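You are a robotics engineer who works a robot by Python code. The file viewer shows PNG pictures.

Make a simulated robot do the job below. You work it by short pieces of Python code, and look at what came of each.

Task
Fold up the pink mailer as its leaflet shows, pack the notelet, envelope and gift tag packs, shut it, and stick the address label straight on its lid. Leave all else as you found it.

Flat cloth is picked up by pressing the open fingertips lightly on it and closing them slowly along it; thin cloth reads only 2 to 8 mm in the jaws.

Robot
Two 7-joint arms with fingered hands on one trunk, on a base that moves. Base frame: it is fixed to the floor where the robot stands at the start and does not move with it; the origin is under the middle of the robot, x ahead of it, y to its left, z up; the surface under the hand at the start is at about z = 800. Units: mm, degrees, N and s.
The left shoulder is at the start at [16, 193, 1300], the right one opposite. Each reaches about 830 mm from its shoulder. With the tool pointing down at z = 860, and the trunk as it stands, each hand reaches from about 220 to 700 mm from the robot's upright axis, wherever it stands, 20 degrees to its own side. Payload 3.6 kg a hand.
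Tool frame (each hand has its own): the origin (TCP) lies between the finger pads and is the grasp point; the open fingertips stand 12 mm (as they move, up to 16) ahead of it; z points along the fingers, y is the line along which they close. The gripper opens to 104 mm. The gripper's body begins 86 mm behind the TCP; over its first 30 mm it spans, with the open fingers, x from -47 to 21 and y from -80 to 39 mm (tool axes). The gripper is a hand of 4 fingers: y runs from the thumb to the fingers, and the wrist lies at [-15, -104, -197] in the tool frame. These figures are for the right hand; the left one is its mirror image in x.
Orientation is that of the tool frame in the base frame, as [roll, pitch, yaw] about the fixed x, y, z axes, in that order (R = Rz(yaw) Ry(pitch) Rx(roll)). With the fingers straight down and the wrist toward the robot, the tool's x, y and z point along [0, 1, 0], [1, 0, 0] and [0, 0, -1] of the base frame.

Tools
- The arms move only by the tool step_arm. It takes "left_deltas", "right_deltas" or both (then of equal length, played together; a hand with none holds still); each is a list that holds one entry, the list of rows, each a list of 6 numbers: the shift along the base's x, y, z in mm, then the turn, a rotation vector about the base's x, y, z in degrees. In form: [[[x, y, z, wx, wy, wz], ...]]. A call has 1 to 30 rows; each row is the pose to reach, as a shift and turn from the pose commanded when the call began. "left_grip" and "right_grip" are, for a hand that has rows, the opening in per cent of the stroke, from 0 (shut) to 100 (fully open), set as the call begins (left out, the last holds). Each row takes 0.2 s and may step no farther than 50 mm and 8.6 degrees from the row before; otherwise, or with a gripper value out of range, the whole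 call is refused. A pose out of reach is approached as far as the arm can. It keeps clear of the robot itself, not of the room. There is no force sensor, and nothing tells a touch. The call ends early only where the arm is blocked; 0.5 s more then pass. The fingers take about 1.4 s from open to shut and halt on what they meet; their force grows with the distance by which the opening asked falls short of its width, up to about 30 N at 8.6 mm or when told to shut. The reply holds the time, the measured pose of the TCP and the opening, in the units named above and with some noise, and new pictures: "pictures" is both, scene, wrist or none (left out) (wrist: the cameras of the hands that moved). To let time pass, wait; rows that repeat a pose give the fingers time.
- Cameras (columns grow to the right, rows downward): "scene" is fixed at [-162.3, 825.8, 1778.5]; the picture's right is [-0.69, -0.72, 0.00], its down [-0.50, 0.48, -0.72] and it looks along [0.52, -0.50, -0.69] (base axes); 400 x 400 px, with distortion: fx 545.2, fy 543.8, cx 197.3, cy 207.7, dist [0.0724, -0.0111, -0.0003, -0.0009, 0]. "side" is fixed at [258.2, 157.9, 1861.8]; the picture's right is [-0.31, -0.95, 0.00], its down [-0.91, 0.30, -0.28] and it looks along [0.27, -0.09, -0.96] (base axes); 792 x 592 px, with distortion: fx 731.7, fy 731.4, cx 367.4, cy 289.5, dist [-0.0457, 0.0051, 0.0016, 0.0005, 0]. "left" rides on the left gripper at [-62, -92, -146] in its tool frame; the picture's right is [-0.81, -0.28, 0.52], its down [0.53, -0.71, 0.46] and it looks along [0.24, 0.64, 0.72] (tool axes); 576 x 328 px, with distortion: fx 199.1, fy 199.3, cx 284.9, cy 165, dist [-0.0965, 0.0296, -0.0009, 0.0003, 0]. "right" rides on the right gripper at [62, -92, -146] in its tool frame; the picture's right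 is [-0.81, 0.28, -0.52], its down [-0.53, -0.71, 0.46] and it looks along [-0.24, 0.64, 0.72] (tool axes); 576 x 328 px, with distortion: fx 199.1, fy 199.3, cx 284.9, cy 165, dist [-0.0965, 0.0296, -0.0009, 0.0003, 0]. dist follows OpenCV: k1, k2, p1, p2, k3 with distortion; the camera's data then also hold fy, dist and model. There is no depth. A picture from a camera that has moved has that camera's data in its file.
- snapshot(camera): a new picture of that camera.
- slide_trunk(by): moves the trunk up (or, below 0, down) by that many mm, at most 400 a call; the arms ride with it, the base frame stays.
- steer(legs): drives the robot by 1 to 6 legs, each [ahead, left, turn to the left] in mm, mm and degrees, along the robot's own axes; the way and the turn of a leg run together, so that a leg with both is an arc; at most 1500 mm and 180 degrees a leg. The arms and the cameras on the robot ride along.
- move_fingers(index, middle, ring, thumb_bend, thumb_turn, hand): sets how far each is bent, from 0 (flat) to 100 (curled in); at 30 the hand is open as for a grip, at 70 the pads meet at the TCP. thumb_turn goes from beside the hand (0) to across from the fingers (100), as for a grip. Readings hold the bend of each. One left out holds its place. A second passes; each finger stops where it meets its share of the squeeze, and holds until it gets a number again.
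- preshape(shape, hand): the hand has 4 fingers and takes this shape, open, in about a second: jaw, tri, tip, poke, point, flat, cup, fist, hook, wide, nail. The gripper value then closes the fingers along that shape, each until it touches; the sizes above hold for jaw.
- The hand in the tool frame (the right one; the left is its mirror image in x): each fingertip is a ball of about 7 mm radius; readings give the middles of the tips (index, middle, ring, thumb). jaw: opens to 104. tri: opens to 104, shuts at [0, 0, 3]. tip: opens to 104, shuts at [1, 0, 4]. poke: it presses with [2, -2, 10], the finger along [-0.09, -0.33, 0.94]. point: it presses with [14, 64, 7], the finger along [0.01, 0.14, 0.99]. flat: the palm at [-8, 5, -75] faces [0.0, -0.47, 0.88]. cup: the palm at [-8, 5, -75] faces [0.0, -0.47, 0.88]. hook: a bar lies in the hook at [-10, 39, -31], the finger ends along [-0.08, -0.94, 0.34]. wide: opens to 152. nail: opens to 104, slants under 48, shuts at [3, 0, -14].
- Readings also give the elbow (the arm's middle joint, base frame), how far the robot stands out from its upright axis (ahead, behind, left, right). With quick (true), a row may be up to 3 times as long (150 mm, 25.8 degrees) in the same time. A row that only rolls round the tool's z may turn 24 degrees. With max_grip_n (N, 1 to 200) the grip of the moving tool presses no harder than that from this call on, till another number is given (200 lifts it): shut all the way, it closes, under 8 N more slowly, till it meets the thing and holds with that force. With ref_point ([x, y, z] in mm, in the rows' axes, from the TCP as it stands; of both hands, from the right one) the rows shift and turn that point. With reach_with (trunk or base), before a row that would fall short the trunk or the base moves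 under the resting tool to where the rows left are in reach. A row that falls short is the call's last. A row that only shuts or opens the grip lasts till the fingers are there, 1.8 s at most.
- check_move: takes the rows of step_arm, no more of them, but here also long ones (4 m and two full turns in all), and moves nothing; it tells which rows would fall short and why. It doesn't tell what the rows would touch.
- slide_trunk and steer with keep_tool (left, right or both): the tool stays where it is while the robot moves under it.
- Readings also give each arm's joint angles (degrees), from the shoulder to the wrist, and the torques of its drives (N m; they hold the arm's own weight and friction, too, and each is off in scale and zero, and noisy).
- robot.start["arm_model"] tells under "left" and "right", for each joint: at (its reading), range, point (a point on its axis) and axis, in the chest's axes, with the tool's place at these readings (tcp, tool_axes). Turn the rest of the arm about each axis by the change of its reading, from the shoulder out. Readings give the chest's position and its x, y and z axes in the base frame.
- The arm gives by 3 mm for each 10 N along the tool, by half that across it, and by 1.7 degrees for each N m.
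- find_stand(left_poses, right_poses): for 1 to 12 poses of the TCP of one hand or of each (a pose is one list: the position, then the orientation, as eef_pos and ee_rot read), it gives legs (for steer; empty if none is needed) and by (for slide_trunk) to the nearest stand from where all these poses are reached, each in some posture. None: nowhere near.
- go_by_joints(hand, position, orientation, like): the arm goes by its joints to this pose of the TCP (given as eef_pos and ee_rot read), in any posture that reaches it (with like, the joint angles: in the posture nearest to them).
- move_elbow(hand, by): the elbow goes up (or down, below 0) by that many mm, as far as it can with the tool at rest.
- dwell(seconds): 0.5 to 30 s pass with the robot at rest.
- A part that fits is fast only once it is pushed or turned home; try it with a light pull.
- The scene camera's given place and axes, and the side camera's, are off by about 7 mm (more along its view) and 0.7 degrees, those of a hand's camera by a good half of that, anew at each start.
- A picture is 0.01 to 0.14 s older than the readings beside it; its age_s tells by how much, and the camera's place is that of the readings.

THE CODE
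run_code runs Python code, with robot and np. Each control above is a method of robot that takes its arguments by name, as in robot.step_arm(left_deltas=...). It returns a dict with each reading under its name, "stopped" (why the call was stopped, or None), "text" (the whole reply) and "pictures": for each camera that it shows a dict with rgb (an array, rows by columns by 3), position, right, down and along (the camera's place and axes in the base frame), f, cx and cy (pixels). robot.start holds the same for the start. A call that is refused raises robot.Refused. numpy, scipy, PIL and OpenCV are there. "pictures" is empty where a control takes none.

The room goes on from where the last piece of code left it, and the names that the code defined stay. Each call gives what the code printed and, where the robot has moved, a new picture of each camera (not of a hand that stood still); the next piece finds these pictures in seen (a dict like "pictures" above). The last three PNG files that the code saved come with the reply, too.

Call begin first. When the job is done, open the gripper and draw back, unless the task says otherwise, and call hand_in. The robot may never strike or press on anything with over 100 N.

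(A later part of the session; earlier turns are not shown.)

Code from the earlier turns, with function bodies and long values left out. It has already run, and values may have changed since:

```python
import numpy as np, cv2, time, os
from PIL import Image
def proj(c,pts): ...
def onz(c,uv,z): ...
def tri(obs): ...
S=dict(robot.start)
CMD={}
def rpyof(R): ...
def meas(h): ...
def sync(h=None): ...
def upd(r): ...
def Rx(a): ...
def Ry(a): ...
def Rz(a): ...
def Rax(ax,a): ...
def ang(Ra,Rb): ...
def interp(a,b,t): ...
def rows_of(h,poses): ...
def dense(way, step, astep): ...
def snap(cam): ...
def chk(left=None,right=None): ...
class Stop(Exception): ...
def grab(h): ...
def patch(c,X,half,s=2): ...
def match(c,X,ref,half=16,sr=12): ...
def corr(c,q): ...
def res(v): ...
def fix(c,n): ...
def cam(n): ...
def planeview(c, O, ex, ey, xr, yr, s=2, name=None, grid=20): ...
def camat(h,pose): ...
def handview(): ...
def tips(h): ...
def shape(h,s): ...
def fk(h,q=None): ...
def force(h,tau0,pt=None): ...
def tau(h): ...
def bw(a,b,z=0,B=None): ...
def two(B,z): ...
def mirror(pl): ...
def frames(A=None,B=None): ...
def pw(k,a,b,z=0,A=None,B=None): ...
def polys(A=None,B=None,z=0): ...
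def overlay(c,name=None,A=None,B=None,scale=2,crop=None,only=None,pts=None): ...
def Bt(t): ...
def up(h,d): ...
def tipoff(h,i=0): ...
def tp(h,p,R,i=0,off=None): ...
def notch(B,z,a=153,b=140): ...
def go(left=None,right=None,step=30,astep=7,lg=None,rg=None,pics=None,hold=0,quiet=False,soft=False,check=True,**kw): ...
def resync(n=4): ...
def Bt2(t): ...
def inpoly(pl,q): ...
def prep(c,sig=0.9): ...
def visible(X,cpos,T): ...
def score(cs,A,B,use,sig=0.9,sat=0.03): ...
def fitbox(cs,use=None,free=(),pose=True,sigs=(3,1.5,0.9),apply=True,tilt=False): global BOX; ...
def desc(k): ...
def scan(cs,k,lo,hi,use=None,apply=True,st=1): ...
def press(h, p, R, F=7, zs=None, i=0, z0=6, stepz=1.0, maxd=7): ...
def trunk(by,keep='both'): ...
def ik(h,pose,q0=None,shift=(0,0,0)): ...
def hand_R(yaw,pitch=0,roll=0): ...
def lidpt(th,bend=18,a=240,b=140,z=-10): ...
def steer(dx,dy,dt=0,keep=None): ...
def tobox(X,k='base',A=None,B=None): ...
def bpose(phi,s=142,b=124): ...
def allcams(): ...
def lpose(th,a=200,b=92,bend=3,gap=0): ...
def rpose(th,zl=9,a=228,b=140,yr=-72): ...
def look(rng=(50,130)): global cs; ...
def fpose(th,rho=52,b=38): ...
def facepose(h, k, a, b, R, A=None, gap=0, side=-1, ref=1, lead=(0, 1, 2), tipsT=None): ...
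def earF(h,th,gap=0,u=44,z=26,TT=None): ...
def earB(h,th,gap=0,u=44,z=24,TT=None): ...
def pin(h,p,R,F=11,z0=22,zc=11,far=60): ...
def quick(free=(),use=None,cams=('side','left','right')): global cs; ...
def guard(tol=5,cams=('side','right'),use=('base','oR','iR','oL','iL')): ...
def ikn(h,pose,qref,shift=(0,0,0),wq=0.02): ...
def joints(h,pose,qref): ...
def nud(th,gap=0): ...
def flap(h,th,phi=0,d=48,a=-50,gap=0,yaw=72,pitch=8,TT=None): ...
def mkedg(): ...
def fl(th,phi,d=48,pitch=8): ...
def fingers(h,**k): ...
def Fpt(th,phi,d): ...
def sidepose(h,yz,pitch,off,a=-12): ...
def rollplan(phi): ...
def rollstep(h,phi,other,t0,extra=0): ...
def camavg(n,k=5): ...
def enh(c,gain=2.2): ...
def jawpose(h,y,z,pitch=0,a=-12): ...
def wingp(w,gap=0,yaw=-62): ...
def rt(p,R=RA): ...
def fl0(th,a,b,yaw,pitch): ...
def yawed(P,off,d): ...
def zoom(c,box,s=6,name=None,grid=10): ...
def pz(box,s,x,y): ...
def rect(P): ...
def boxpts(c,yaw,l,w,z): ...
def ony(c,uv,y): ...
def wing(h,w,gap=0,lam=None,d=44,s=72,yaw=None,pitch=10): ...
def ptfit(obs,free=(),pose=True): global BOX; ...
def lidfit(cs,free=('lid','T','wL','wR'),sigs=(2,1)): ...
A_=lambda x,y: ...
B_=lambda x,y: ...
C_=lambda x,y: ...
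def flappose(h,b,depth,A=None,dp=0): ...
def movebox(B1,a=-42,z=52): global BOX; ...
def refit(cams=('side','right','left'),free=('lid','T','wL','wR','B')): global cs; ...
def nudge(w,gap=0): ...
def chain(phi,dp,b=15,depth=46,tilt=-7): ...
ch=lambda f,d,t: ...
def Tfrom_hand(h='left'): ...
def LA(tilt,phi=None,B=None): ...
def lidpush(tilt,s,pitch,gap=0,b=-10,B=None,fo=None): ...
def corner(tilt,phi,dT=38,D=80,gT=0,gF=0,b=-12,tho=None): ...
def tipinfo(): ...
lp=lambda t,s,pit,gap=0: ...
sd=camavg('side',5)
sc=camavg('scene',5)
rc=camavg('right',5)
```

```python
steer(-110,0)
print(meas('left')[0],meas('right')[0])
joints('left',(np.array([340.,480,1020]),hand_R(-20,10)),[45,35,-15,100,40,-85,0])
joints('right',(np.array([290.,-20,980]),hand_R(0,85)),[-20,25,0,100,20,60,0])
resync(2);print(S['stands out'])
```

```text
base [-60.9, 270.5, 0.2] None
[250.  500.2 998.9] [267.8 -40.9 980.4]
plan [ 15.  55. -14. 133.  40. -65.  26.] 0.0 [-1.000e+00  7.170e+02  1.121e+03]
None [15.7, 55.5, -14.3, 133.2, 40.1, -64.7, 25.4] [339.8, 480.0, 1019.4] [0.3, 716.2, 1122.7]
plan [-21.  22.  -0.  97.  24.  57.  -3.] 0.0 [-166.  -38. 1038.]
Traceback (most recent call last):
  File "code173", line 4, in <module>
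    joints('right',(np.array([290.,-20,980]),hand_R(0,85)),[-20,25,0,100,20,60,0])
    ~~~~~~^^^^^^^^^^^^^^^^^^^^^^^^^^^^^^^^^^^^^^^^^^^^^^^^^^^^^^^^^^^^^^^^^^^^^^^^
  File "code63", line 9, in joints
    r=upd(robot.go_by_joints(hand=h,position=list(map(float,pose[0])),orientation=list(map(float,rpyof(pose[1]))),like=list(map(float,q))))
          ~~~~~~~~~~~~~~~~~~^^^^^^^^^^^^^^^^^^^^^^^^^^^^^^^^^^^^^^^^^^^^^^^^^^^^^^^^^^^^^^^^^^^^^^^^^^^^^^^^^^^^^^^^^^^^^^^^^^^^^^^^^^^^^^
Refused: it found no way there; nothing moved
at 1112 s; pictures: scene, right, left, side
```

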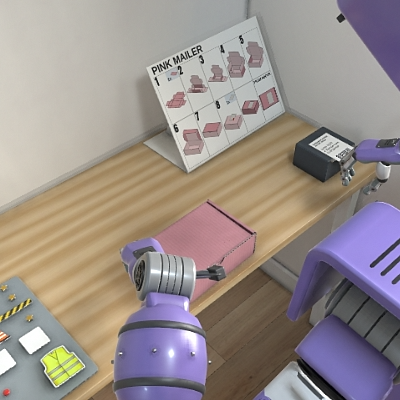

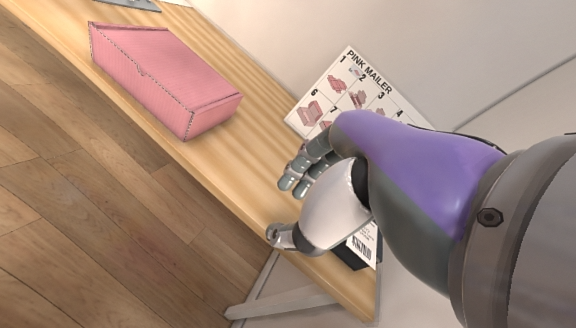

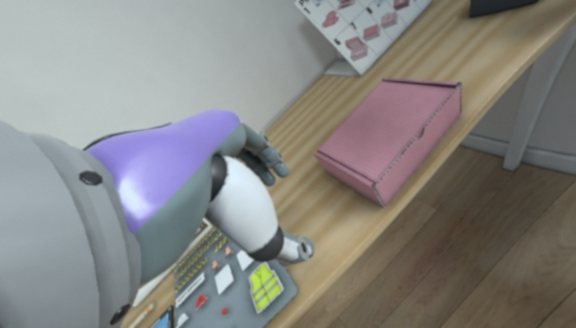

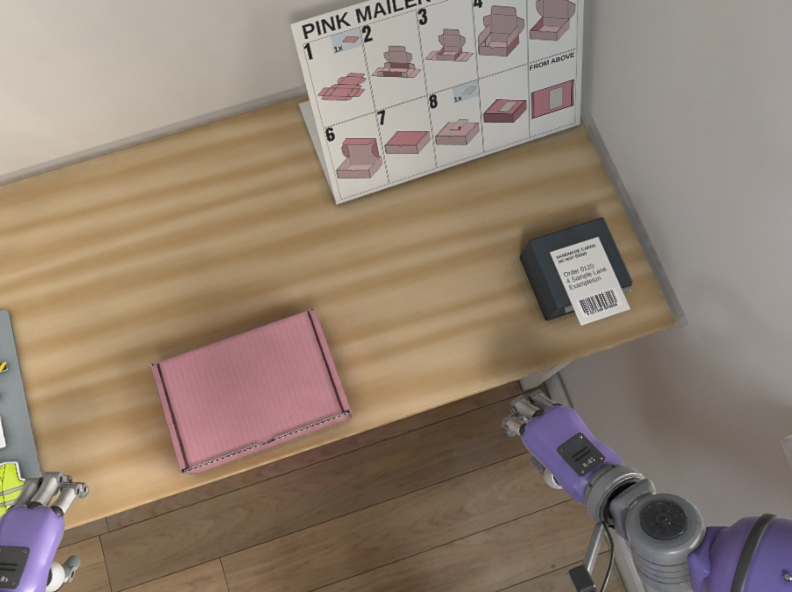

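```python
try:
    joints('right',(np.array([390.,0,1000]),hand_R(0,20)),[25,25,0,115,10,-65,10])
except robot.Refused as e: print(e)
print(chk(right=[((390,0,1000),hand_R(0,50)),((340,0,950),hand_R(0,85))]))
```

```text
plan [  6.  35.   1. 127.  19. -63.  22.] 0.0 [ -32.  -98. 1043.]
None [6.3, 34.4, 0.7, 126.7, 18.8, -62.9, 21.5] [389.1, -0.9, 1000.2] [-31.4, -96.4, 1041.7]
every row is in reach
right fingertips at the last pose, as now bent (base frame): [[346.0, 6.0, 972.0], [346.0, -11.0, 973.0], [342.0, -28.0, 973.0], [341.0, 0.0, 926.0]]
at 1115 s; pictures: scene, right, side
```

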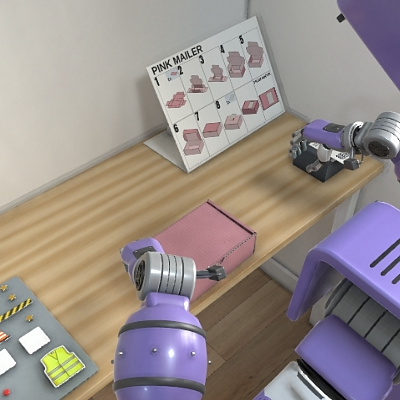

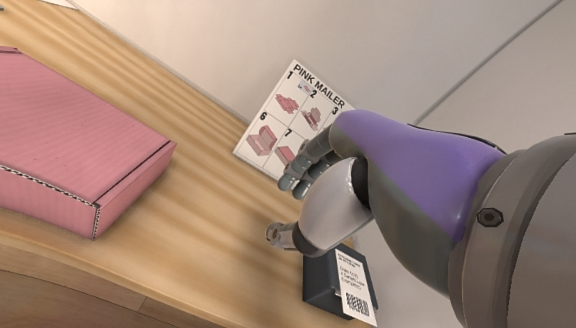

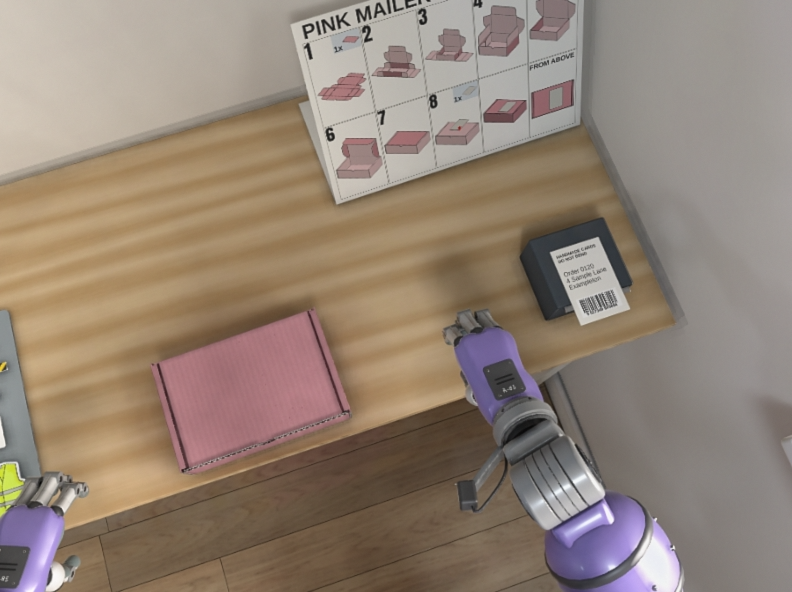

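```python
resync(1)
go(right=[((390,0,1000),hand_R(0,50)),((350,0,930),hand_R(0,88))],hold=1)
print(S['right_elbow'],S['stands out'])
shape('right','tri');upd(robot.dwell(seconds=1.5))
go(right=CMD['right'],rg=0,hold=10)
print(S['right_fingertips'],S['right_bend'],S['right_width'])
lc=camavg('left',3);rc2=camavg('right',3);sc=camavg('scene',3)
print(proj(lc,meas('right')[0]),proj(sc,meas('right')[0]))
Image.fromarray(rc2['rgb']).resize((1152,656),Image.LANCZOS).save('b.png')
u,v=proj(sc,meas('right')[0]).ravel();zoom(sc,(int(u-40),int(v-40),min(400,int(u+80)),int(v+80)),7,'a.png',grid=500)
```

```text
right at [352.    1.6 928.6] err [ 2.   1.6 -1.4] aerr 0.4 w 30.4 q [-2  8  7 72  1 65 10]
[-83.6, 33.5, 993.5] [466.0, 260.0, 524.0, 341.0]
right at [351.8   3.8 929.4] err [ 1.8  3.8 -0.6] aerr 0.4 w 0.0 q [-3  8  7 73  1 64 10]
[[7.9, 1.6, 4.0], [-9.2, 0.1, 2.5], [-24.9, -4.2, -65.7], [-0.1, -1.2, 1.6]] [71.0, 72.0, 100.0, 75.0, 100.0] 0.0
[577.02326531 -35.87160278] [309.96491452 192.25923904]
at 1127 s; pictures: scene, right, side, b.png, a.png
```

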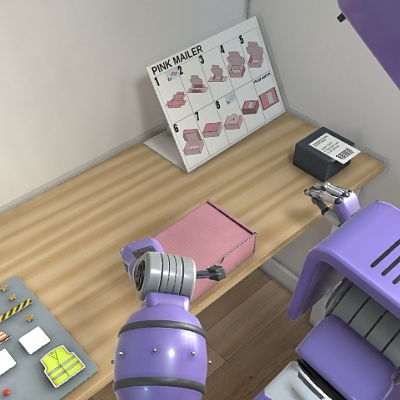

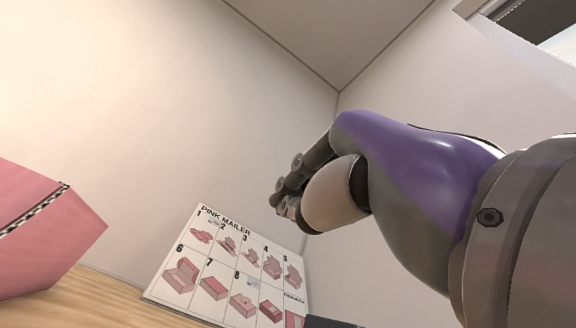

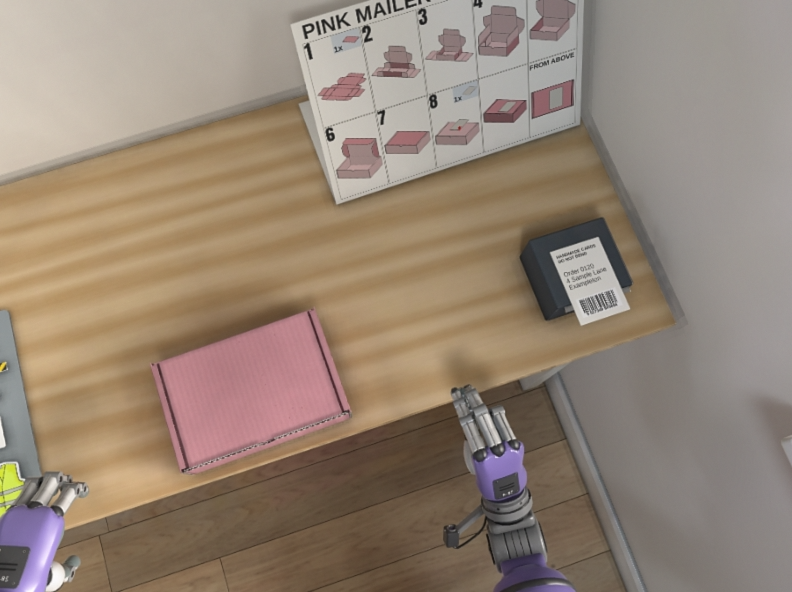

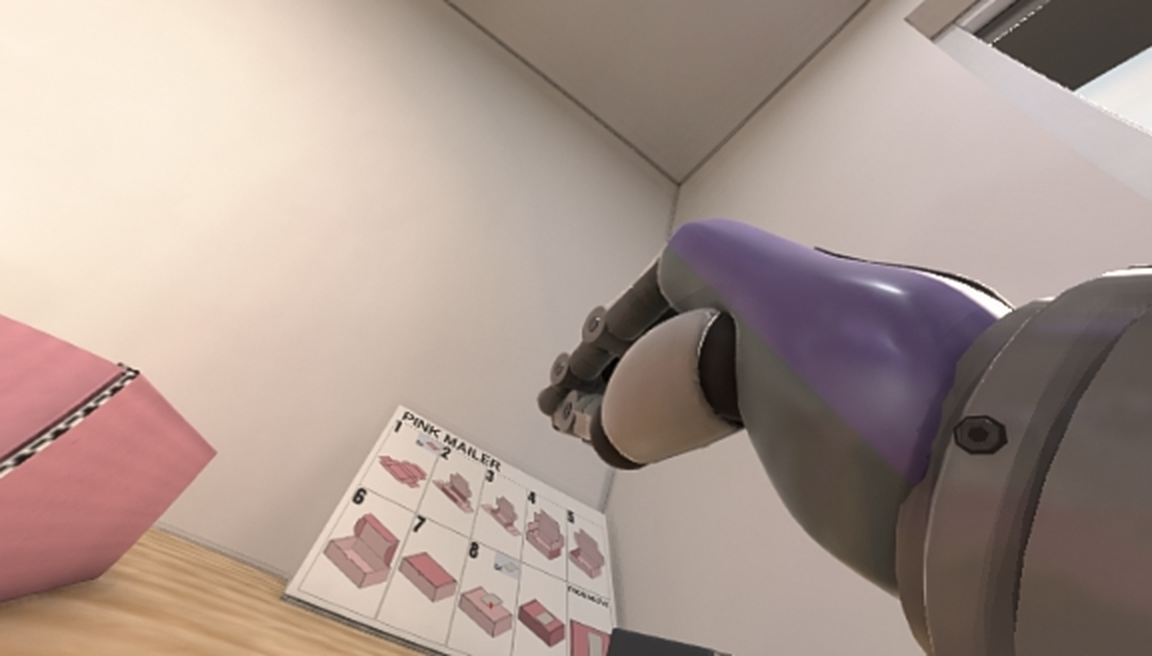

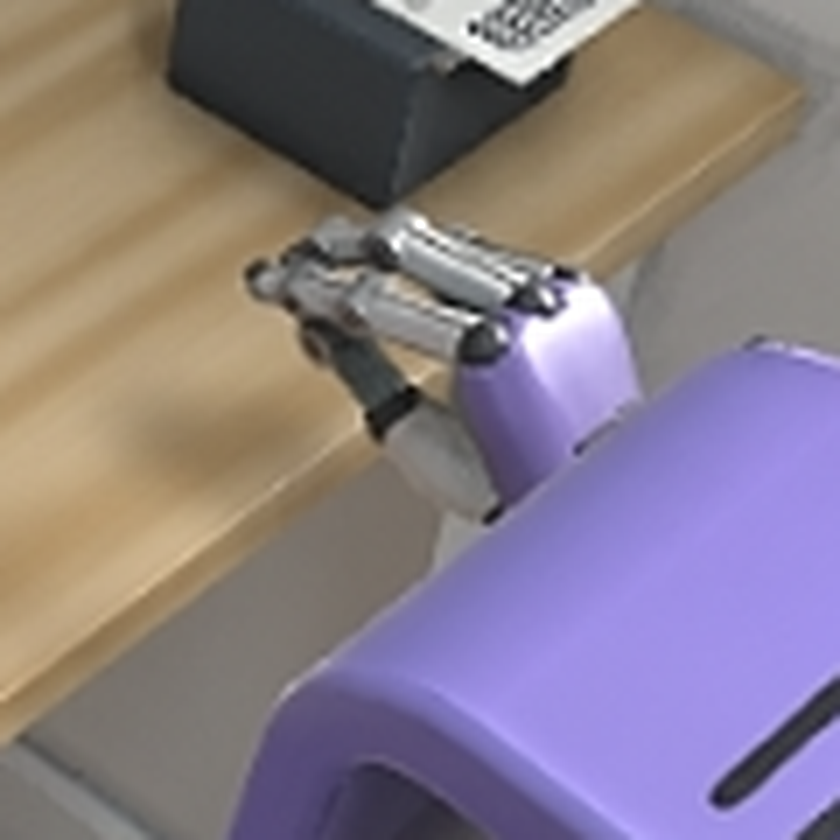

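```python
go(right=((310,0,940),hand_R(0,88)),rg=30,hold=2)
steer(20,-205)
trunk(-70)
print(S['stands out'],S['right_elbow'],S['left_elbow'],meas('right')[0],meas('left')[0],S['right_joint angles'],S['right_fingertips'])
```

```text
right at [310.9   1.9 939.8] err [ 0.9  1.9 -0.2] aerr 0.2 w 32.5 q [-11  12   3  82   9  64   5]
base [-36.9, 66.4, 0.1] None
trunk [-470.0, 66.0] [-9.2, 68.8, 1250.6] None
[465.0, 260.0, 542.0, 344.0] [-130.3, -190.7, 971.6] [49.5, 533.6, 1092.2] [ 331.5 -200.4  940.1] [ 360.2  276.8 1021.2] [-11.9, 12.3, 5.8, 100.5, 11.2, 56.0, 4.0] [[8.8, 22.3, 4.8], [-9.6, 23.3, 4.7], [-25.0, -6.2, -55.9], [-0.3, -23.3, 3.5]]
at 1134 s; pictures: scene, right, left, side
```

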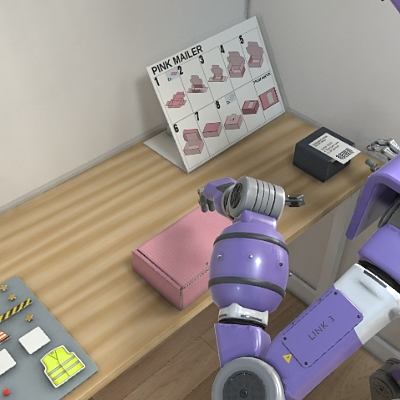

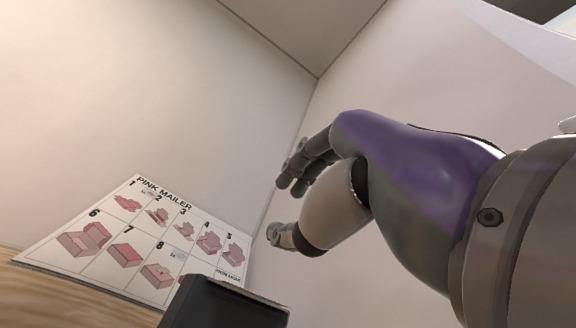

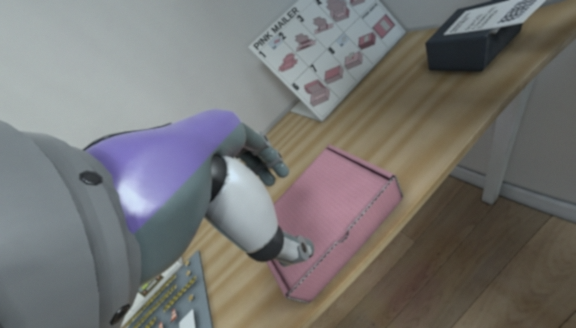

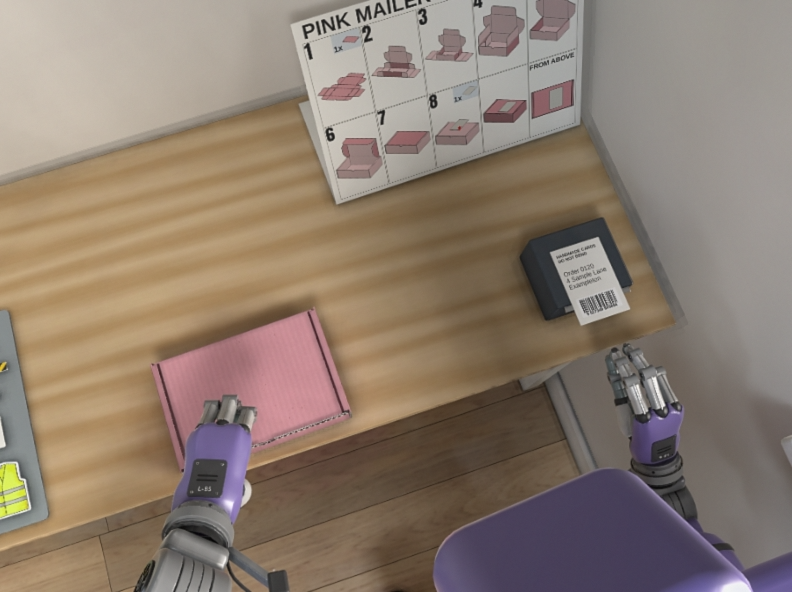

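```python
RP=hand_R(0,88)
go(right=[((335,-234.7,900),RP),((355,-234.7,876),RP)],left=[((400,200,1010),hand_R(-45,20)),((440,40,960),hand_R(-70,35))],hold=2,step=20)
print(S['stands out'],S['right_elbow'],tips('right').round(1))
lc=camavg('left',3);rc2=camavg('right',3);sd=camavg('side',3);sc=camavg('scene',3)
LB=np.array([[511,-196.5,876.3],[511,-273,876.3],[396.3,-272.6,876],[396,-196.8,876]])
P=np.r_[LB,tips('right')[[0,1,3]]]
u,v=proj(lc,np.array([400,-235,876.])).ravel();print(u,v)
overlay(lc,'a.png',scale=6,crop=(int(u-90),int(v-60),int(u+70),int(v+70)),only=[],pts=P)
overlay(rc2,'b.png',scale=5,crop=(170,130,370,310),only=[],pts=P)
overlay(sd,'c.png',scale=5,crop=(510,205,690,390),only=[],pts=P);
```

```text
left at [440.4  38.7 959.2] err [ 0.4 -1.3 -0.8] aerr 0.0 w 60.6 q [ 48  29 -37 103  82 -44 -43]
right at [ 355.3 -234.4  875.3] err [ 0.3  0.3 -0.7] aerr 0.2 w 32.5 q [-1 15  4 78 11 67  8]
[528.0, 260.0, 406.0, 375.0] [-70.4, -204.7, 955.0] [[ 360.8 -225.7  897.5]
 [ 360.8 -244.1  898.4]
 [ 299.2 -259.4  870.9]
 [ 358.  -234.6  851.9]]
370.43098908105003 140.48078358869353
at 1138 s; pictures: scene, right, left, side, a.png, b.png, c.png
```

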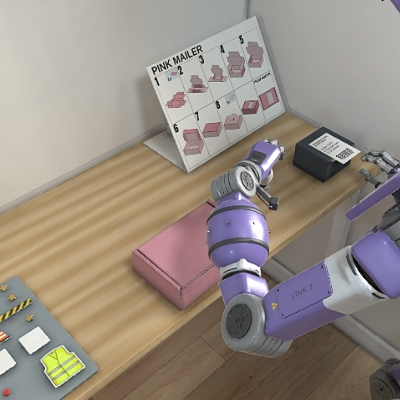

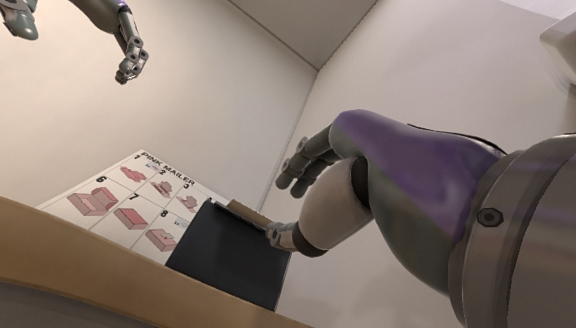

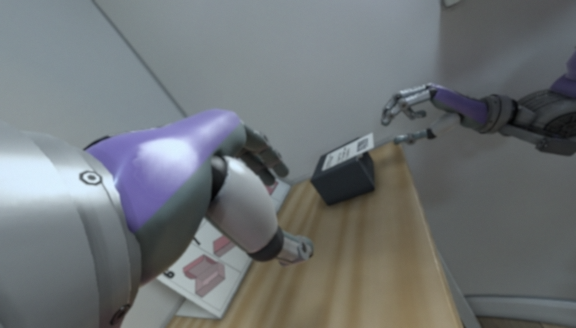

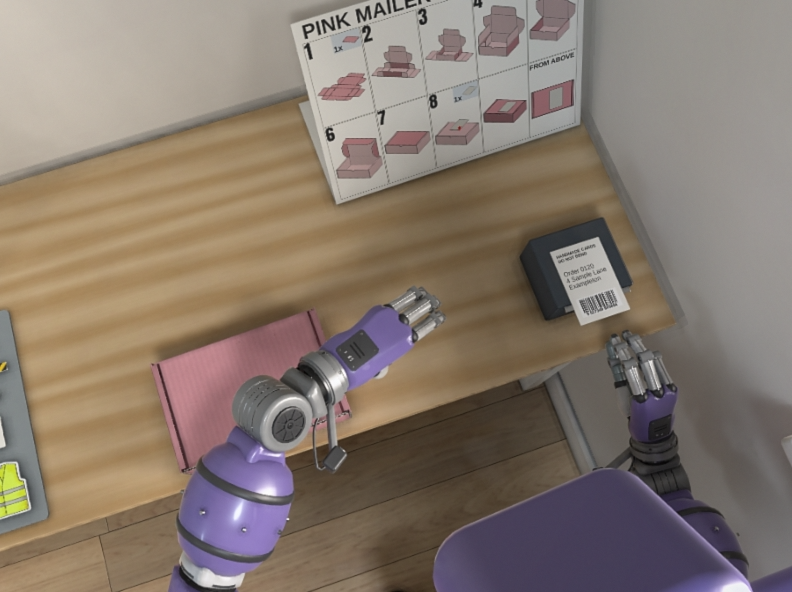

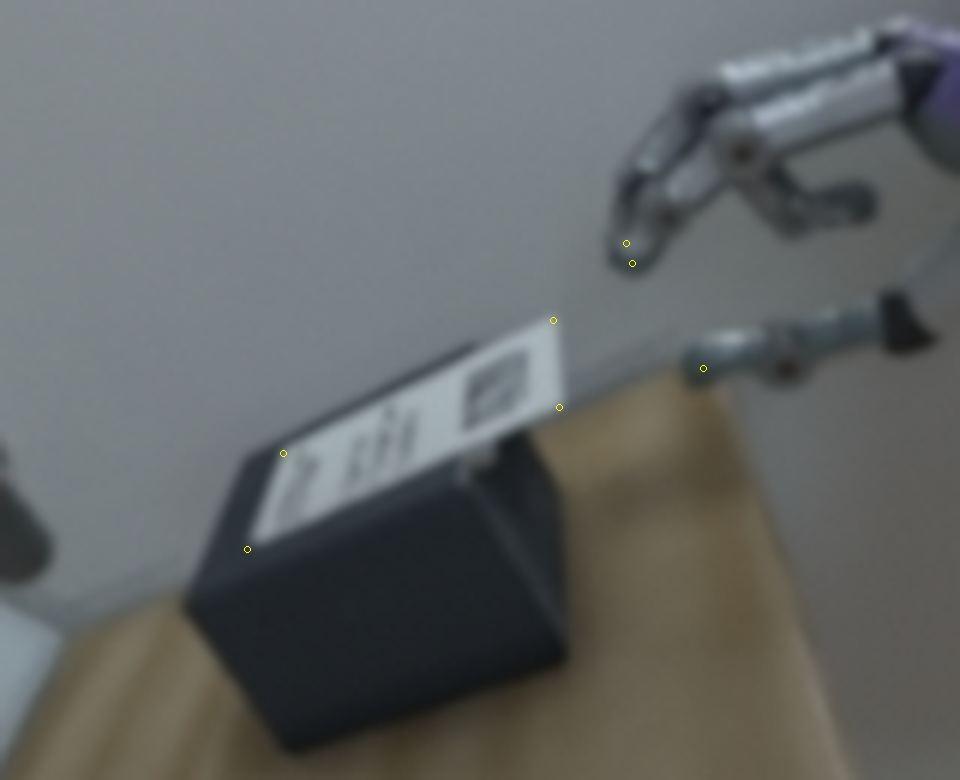

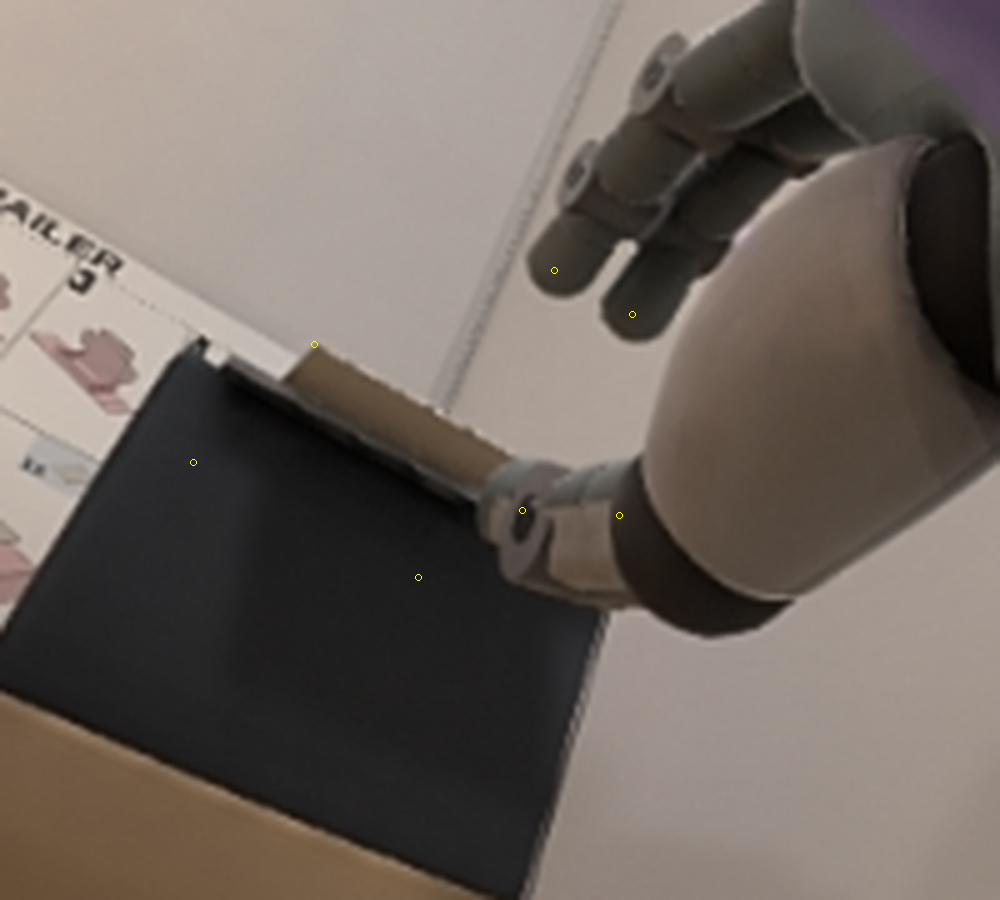

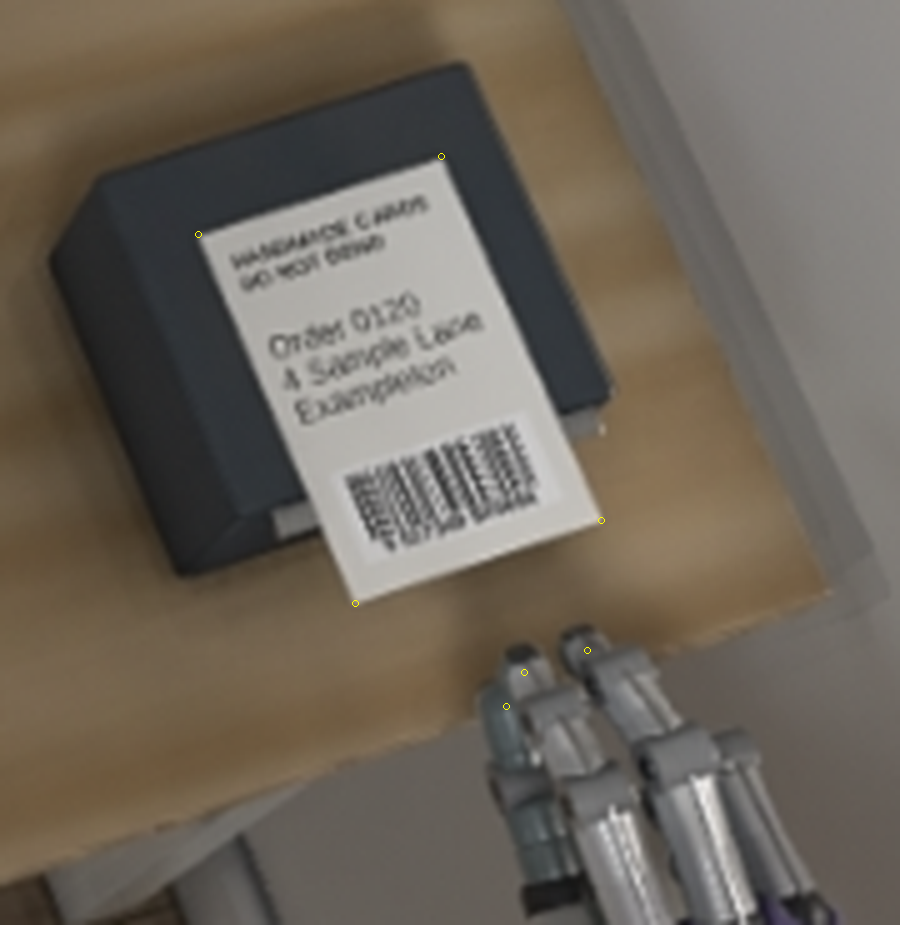

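```python
go(right=((404.5,-235,876.3),RP),hold=2,step=12)
go(right=CMD['right'],rg=10,hold=5)
print(tips('right').round(1),S['right_fingertips'])
def look3(P=None,ctr=None):
    global lc,rc2,sd
    lc=camavg('left',3);rc2=camavg('right',3);sd=camavg('side',3)
    ctr=meas('right')[0]+[30,0,0] if ctr is None else np.array(ctr,float)
    P=tips('right')[[0,1,3]] if P is None else np.r_[P,tips('right')[[0,1,3]]]
    u,v=proj(lc,ctr).ravel()
    overlay(lc,'a.png',scale=6,crop=(int(u-80),int(v-60),int(u+90),int(v+70)),only=[],pts=P)
    overlay(rc2,'b.png',scale=5,crop=(170,130,370,310),only=[],pts=P)
    u,v=proj(sd,ctr).ravel()
    overlay(sd,'c.png',scale=5,crop=(int(u-90),int(v-90),int(u+90),int(v+90)),only=[],pts=P)
look3(LB)
```

```text
right at [ 403.5 -236.4  873.7] err [-1.  -1.4 -2.6] aerr 0.2 w 32.5 q [ 8 15  3 72 10 65  8]
right at [ 403.6 -236.5  873.7] err [-0.9 -1.5 -2.6] aerr 0.2 w 10.0 q [ 8 15  3 72 10 65  8]
[[ 407.9 -228.7  885.8]
 [ 407.5 -245.6  885.4]
 [ 348.1 -262.3  868.9]
 [ 405.4 -236.9  860.5]] [[7.8, 12.2, 3.9], [-9.1, 11.9, 3.5], [-25.8, -6.5, -55.3], [-0.4, -13.1, 2.2]]
at 1142 s; pictures: scene, right, side, a.png, b.png, c.png
```

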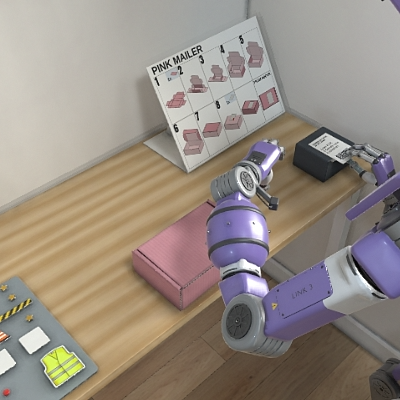

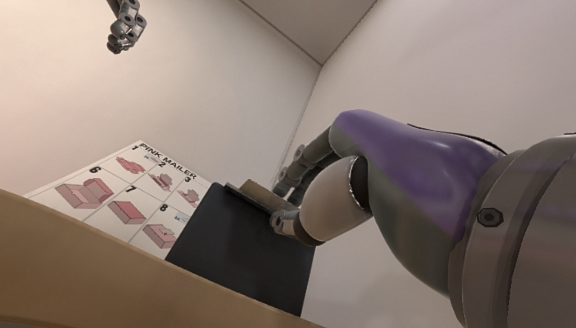

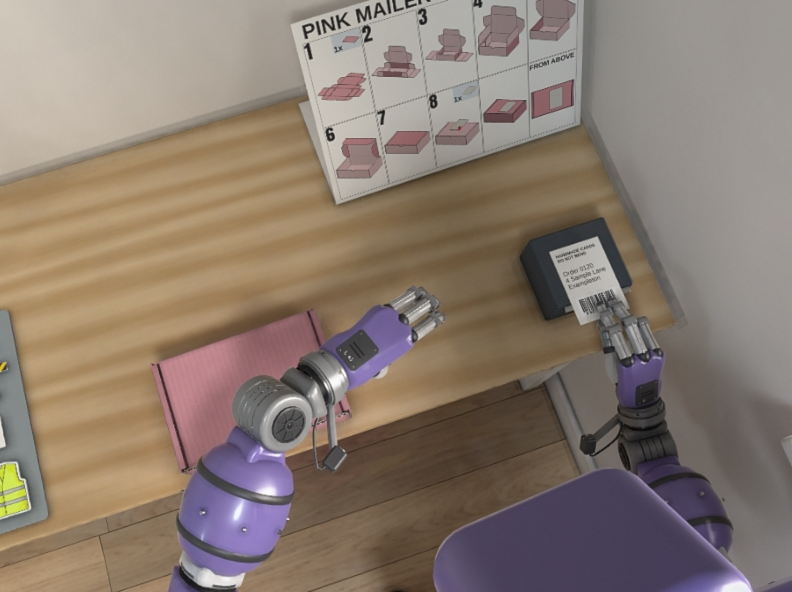

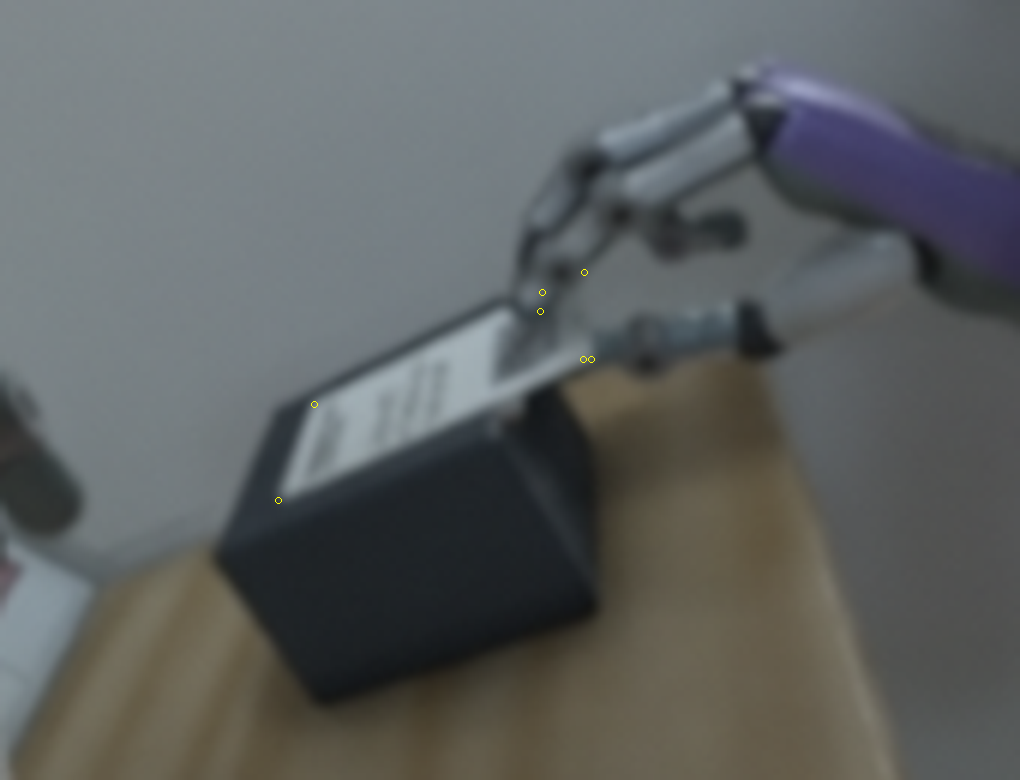

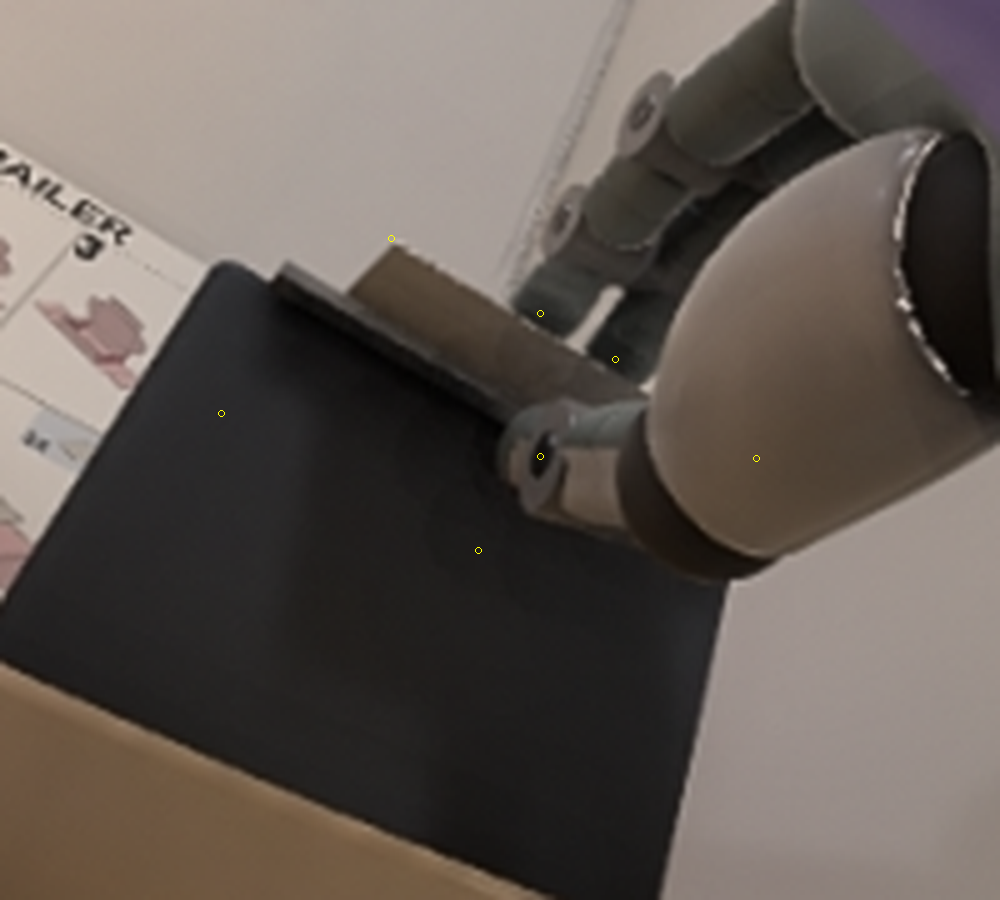

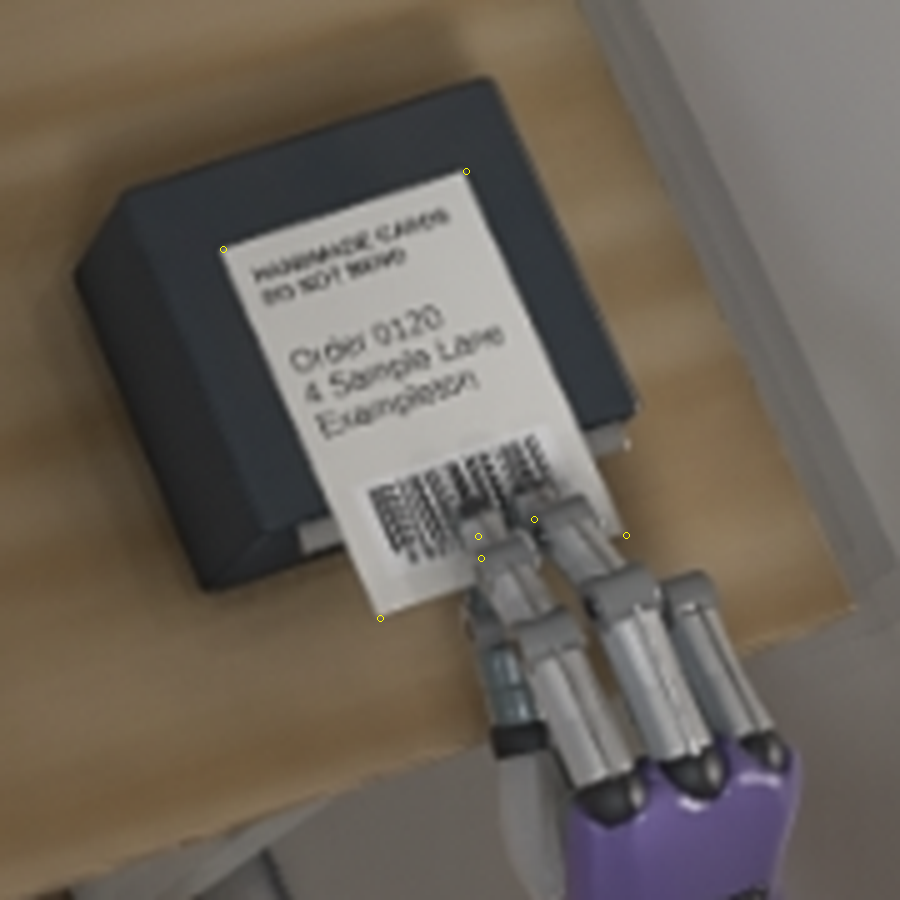

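```python
RP=hand_R(0,91)
go(right=((406.5,-234,878),RP),hold=3,step=4)
for i in range(3):
    e=np.array([405.8,-234.8,876.6])-meas('right')[0]
    if np.abs(e).max()<0.8: break
    go(right=(CMD['right'][0]+0.8*e,RP),hold=2)
tau_r0=tau('right')
go(right=CMD['right'],rg=0,hold=8,max_grip_n=8)
print(tips('right').round(1),S['right_fingertips'],force('right',tau_r0).round(1))
look3(LB)
```

```text
right at [ 405.6 -235.6  877.4] err [-0.9 -1.6 -0.6] aerr 0.3 w 10.1 q [10 15  3 68 10 69  8]
right at [ 405.5 -235.6  877.4] err [-1.  -1.6 -0.6] aerr 0.2 w 0.0 q [10 15  3 68 10 69  8]
[[ 409.9 -228.   881.2]
 [ 409.7 -244.4  881.7]
 [ 339.8 -261.3  873.1]
 [ 407.4 -235.6  869.6]] [[7.6, 3.8, 4.4], [-8.8, 4.2, 4.3], [-25.8, -3.4, -65.7], [0.0, -7.8, 1.8]] [0.5 0.5 0.1]
at 1145 s; pictures: scene, right, side, a.png, b.png, c.png
```

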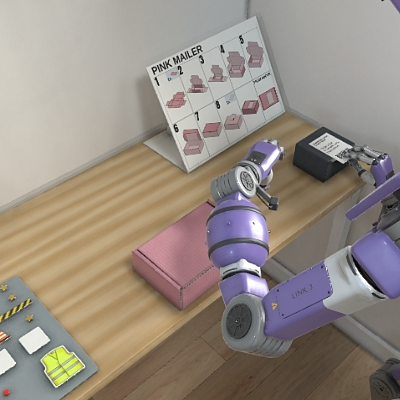

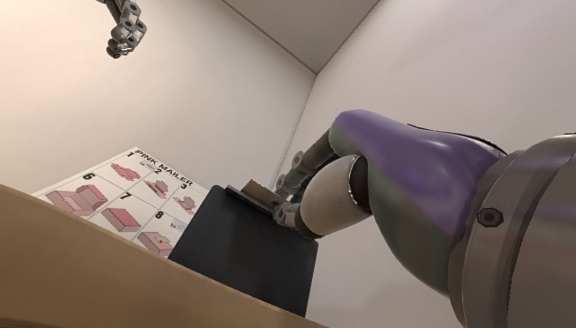

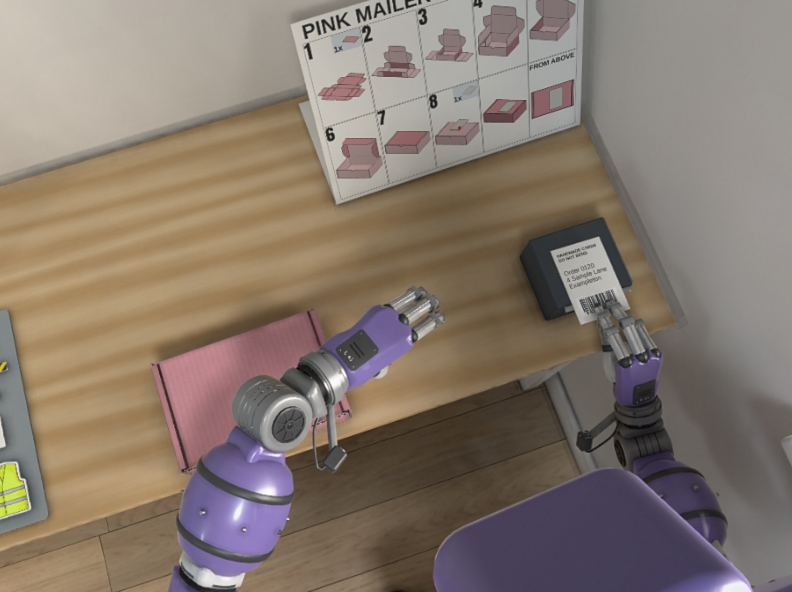

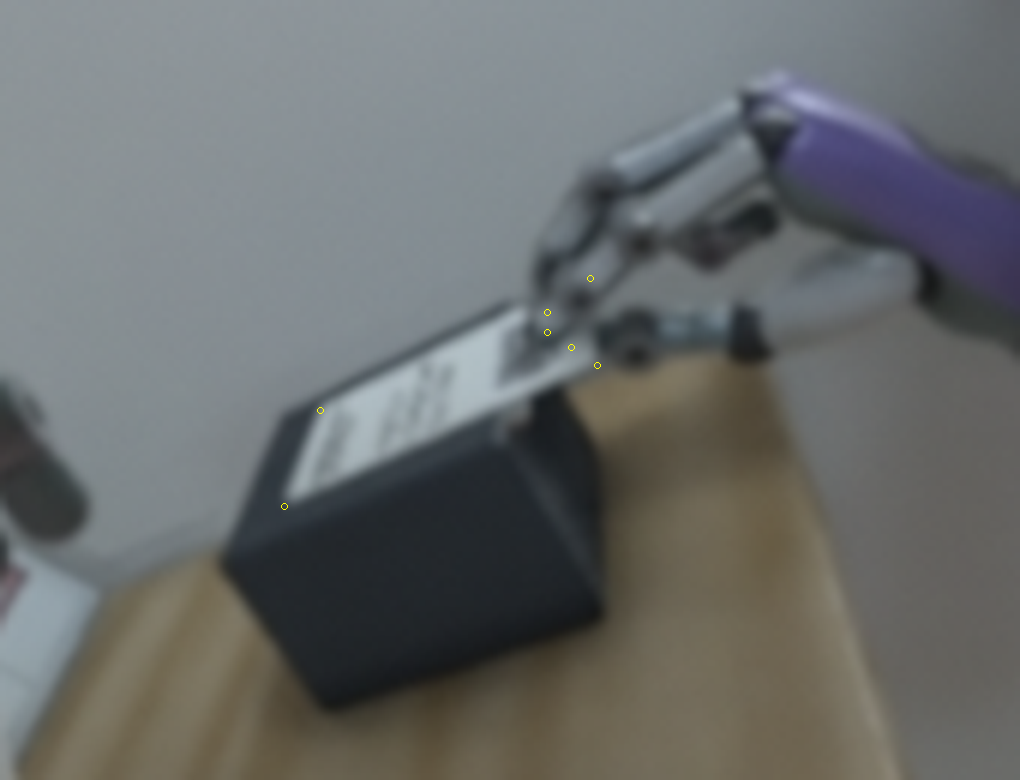

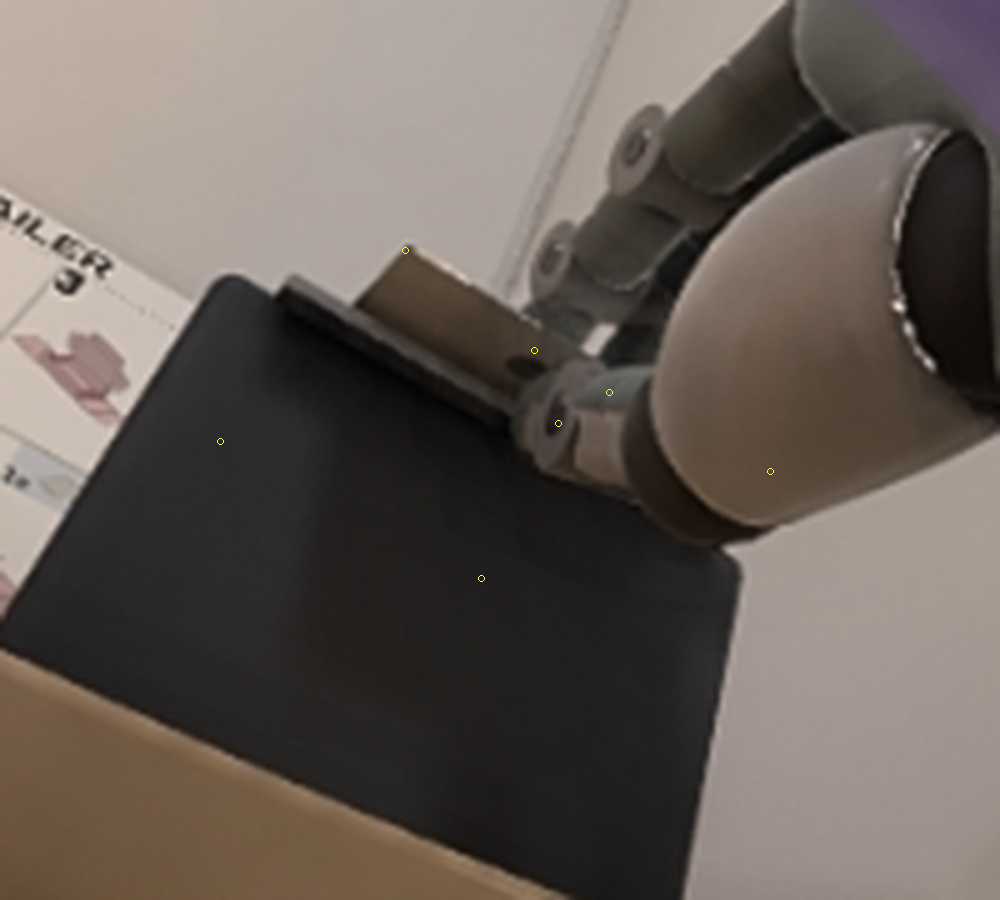

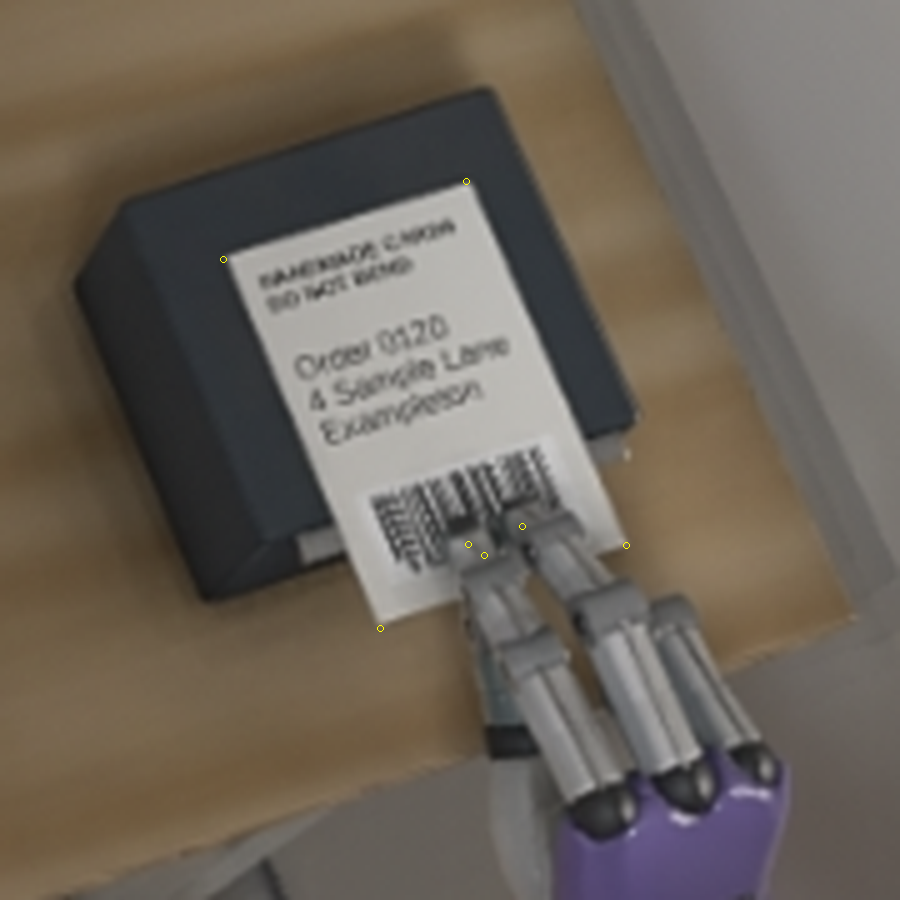

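```python
p0=CMD['right'][0].copy()
go(right=(p0+[-1,0,8],RP),step=2,hold=1);print(force('right',tau_r0).round(1),S['right_fingertips'])
go(right=(p0+[-3,0,22],RP),step=3,hold=2);print(force('right',tau_r0).round(1),S['right_fingertips'])
look3(LB+[-3,0,22])
```

```text
right at [ 404.8 -235.3  886.7] err [-0.7 -1.3  0.7] aerr 0.2 w 0.0 q [ 8 15  3 71 10 68  8]
[ 0.5  0.1 -0.1] [[7.6, 3.8, 4.4], [-8.8, 4.2, 4.3], [-26.0, -3.5, -65.8], [0.0, -7.8, 1.8]]
right at [ 402.5 -235.   899.7] err [-1.  -1.  -0.3] aerr 0.3 w 0.0 q [ 6 15  4 76 10 65  8]
[ 0.4 -0.1 -0.4] [[7.6, 3.8, 4.4], [-8.8, 4.2, 4.3], [-26.0, -3.5, -65.8], [0.0, -7.8, 1.8]]
at 1148 s; pictures: scene, right, side, a.png, b.png, c.png
```

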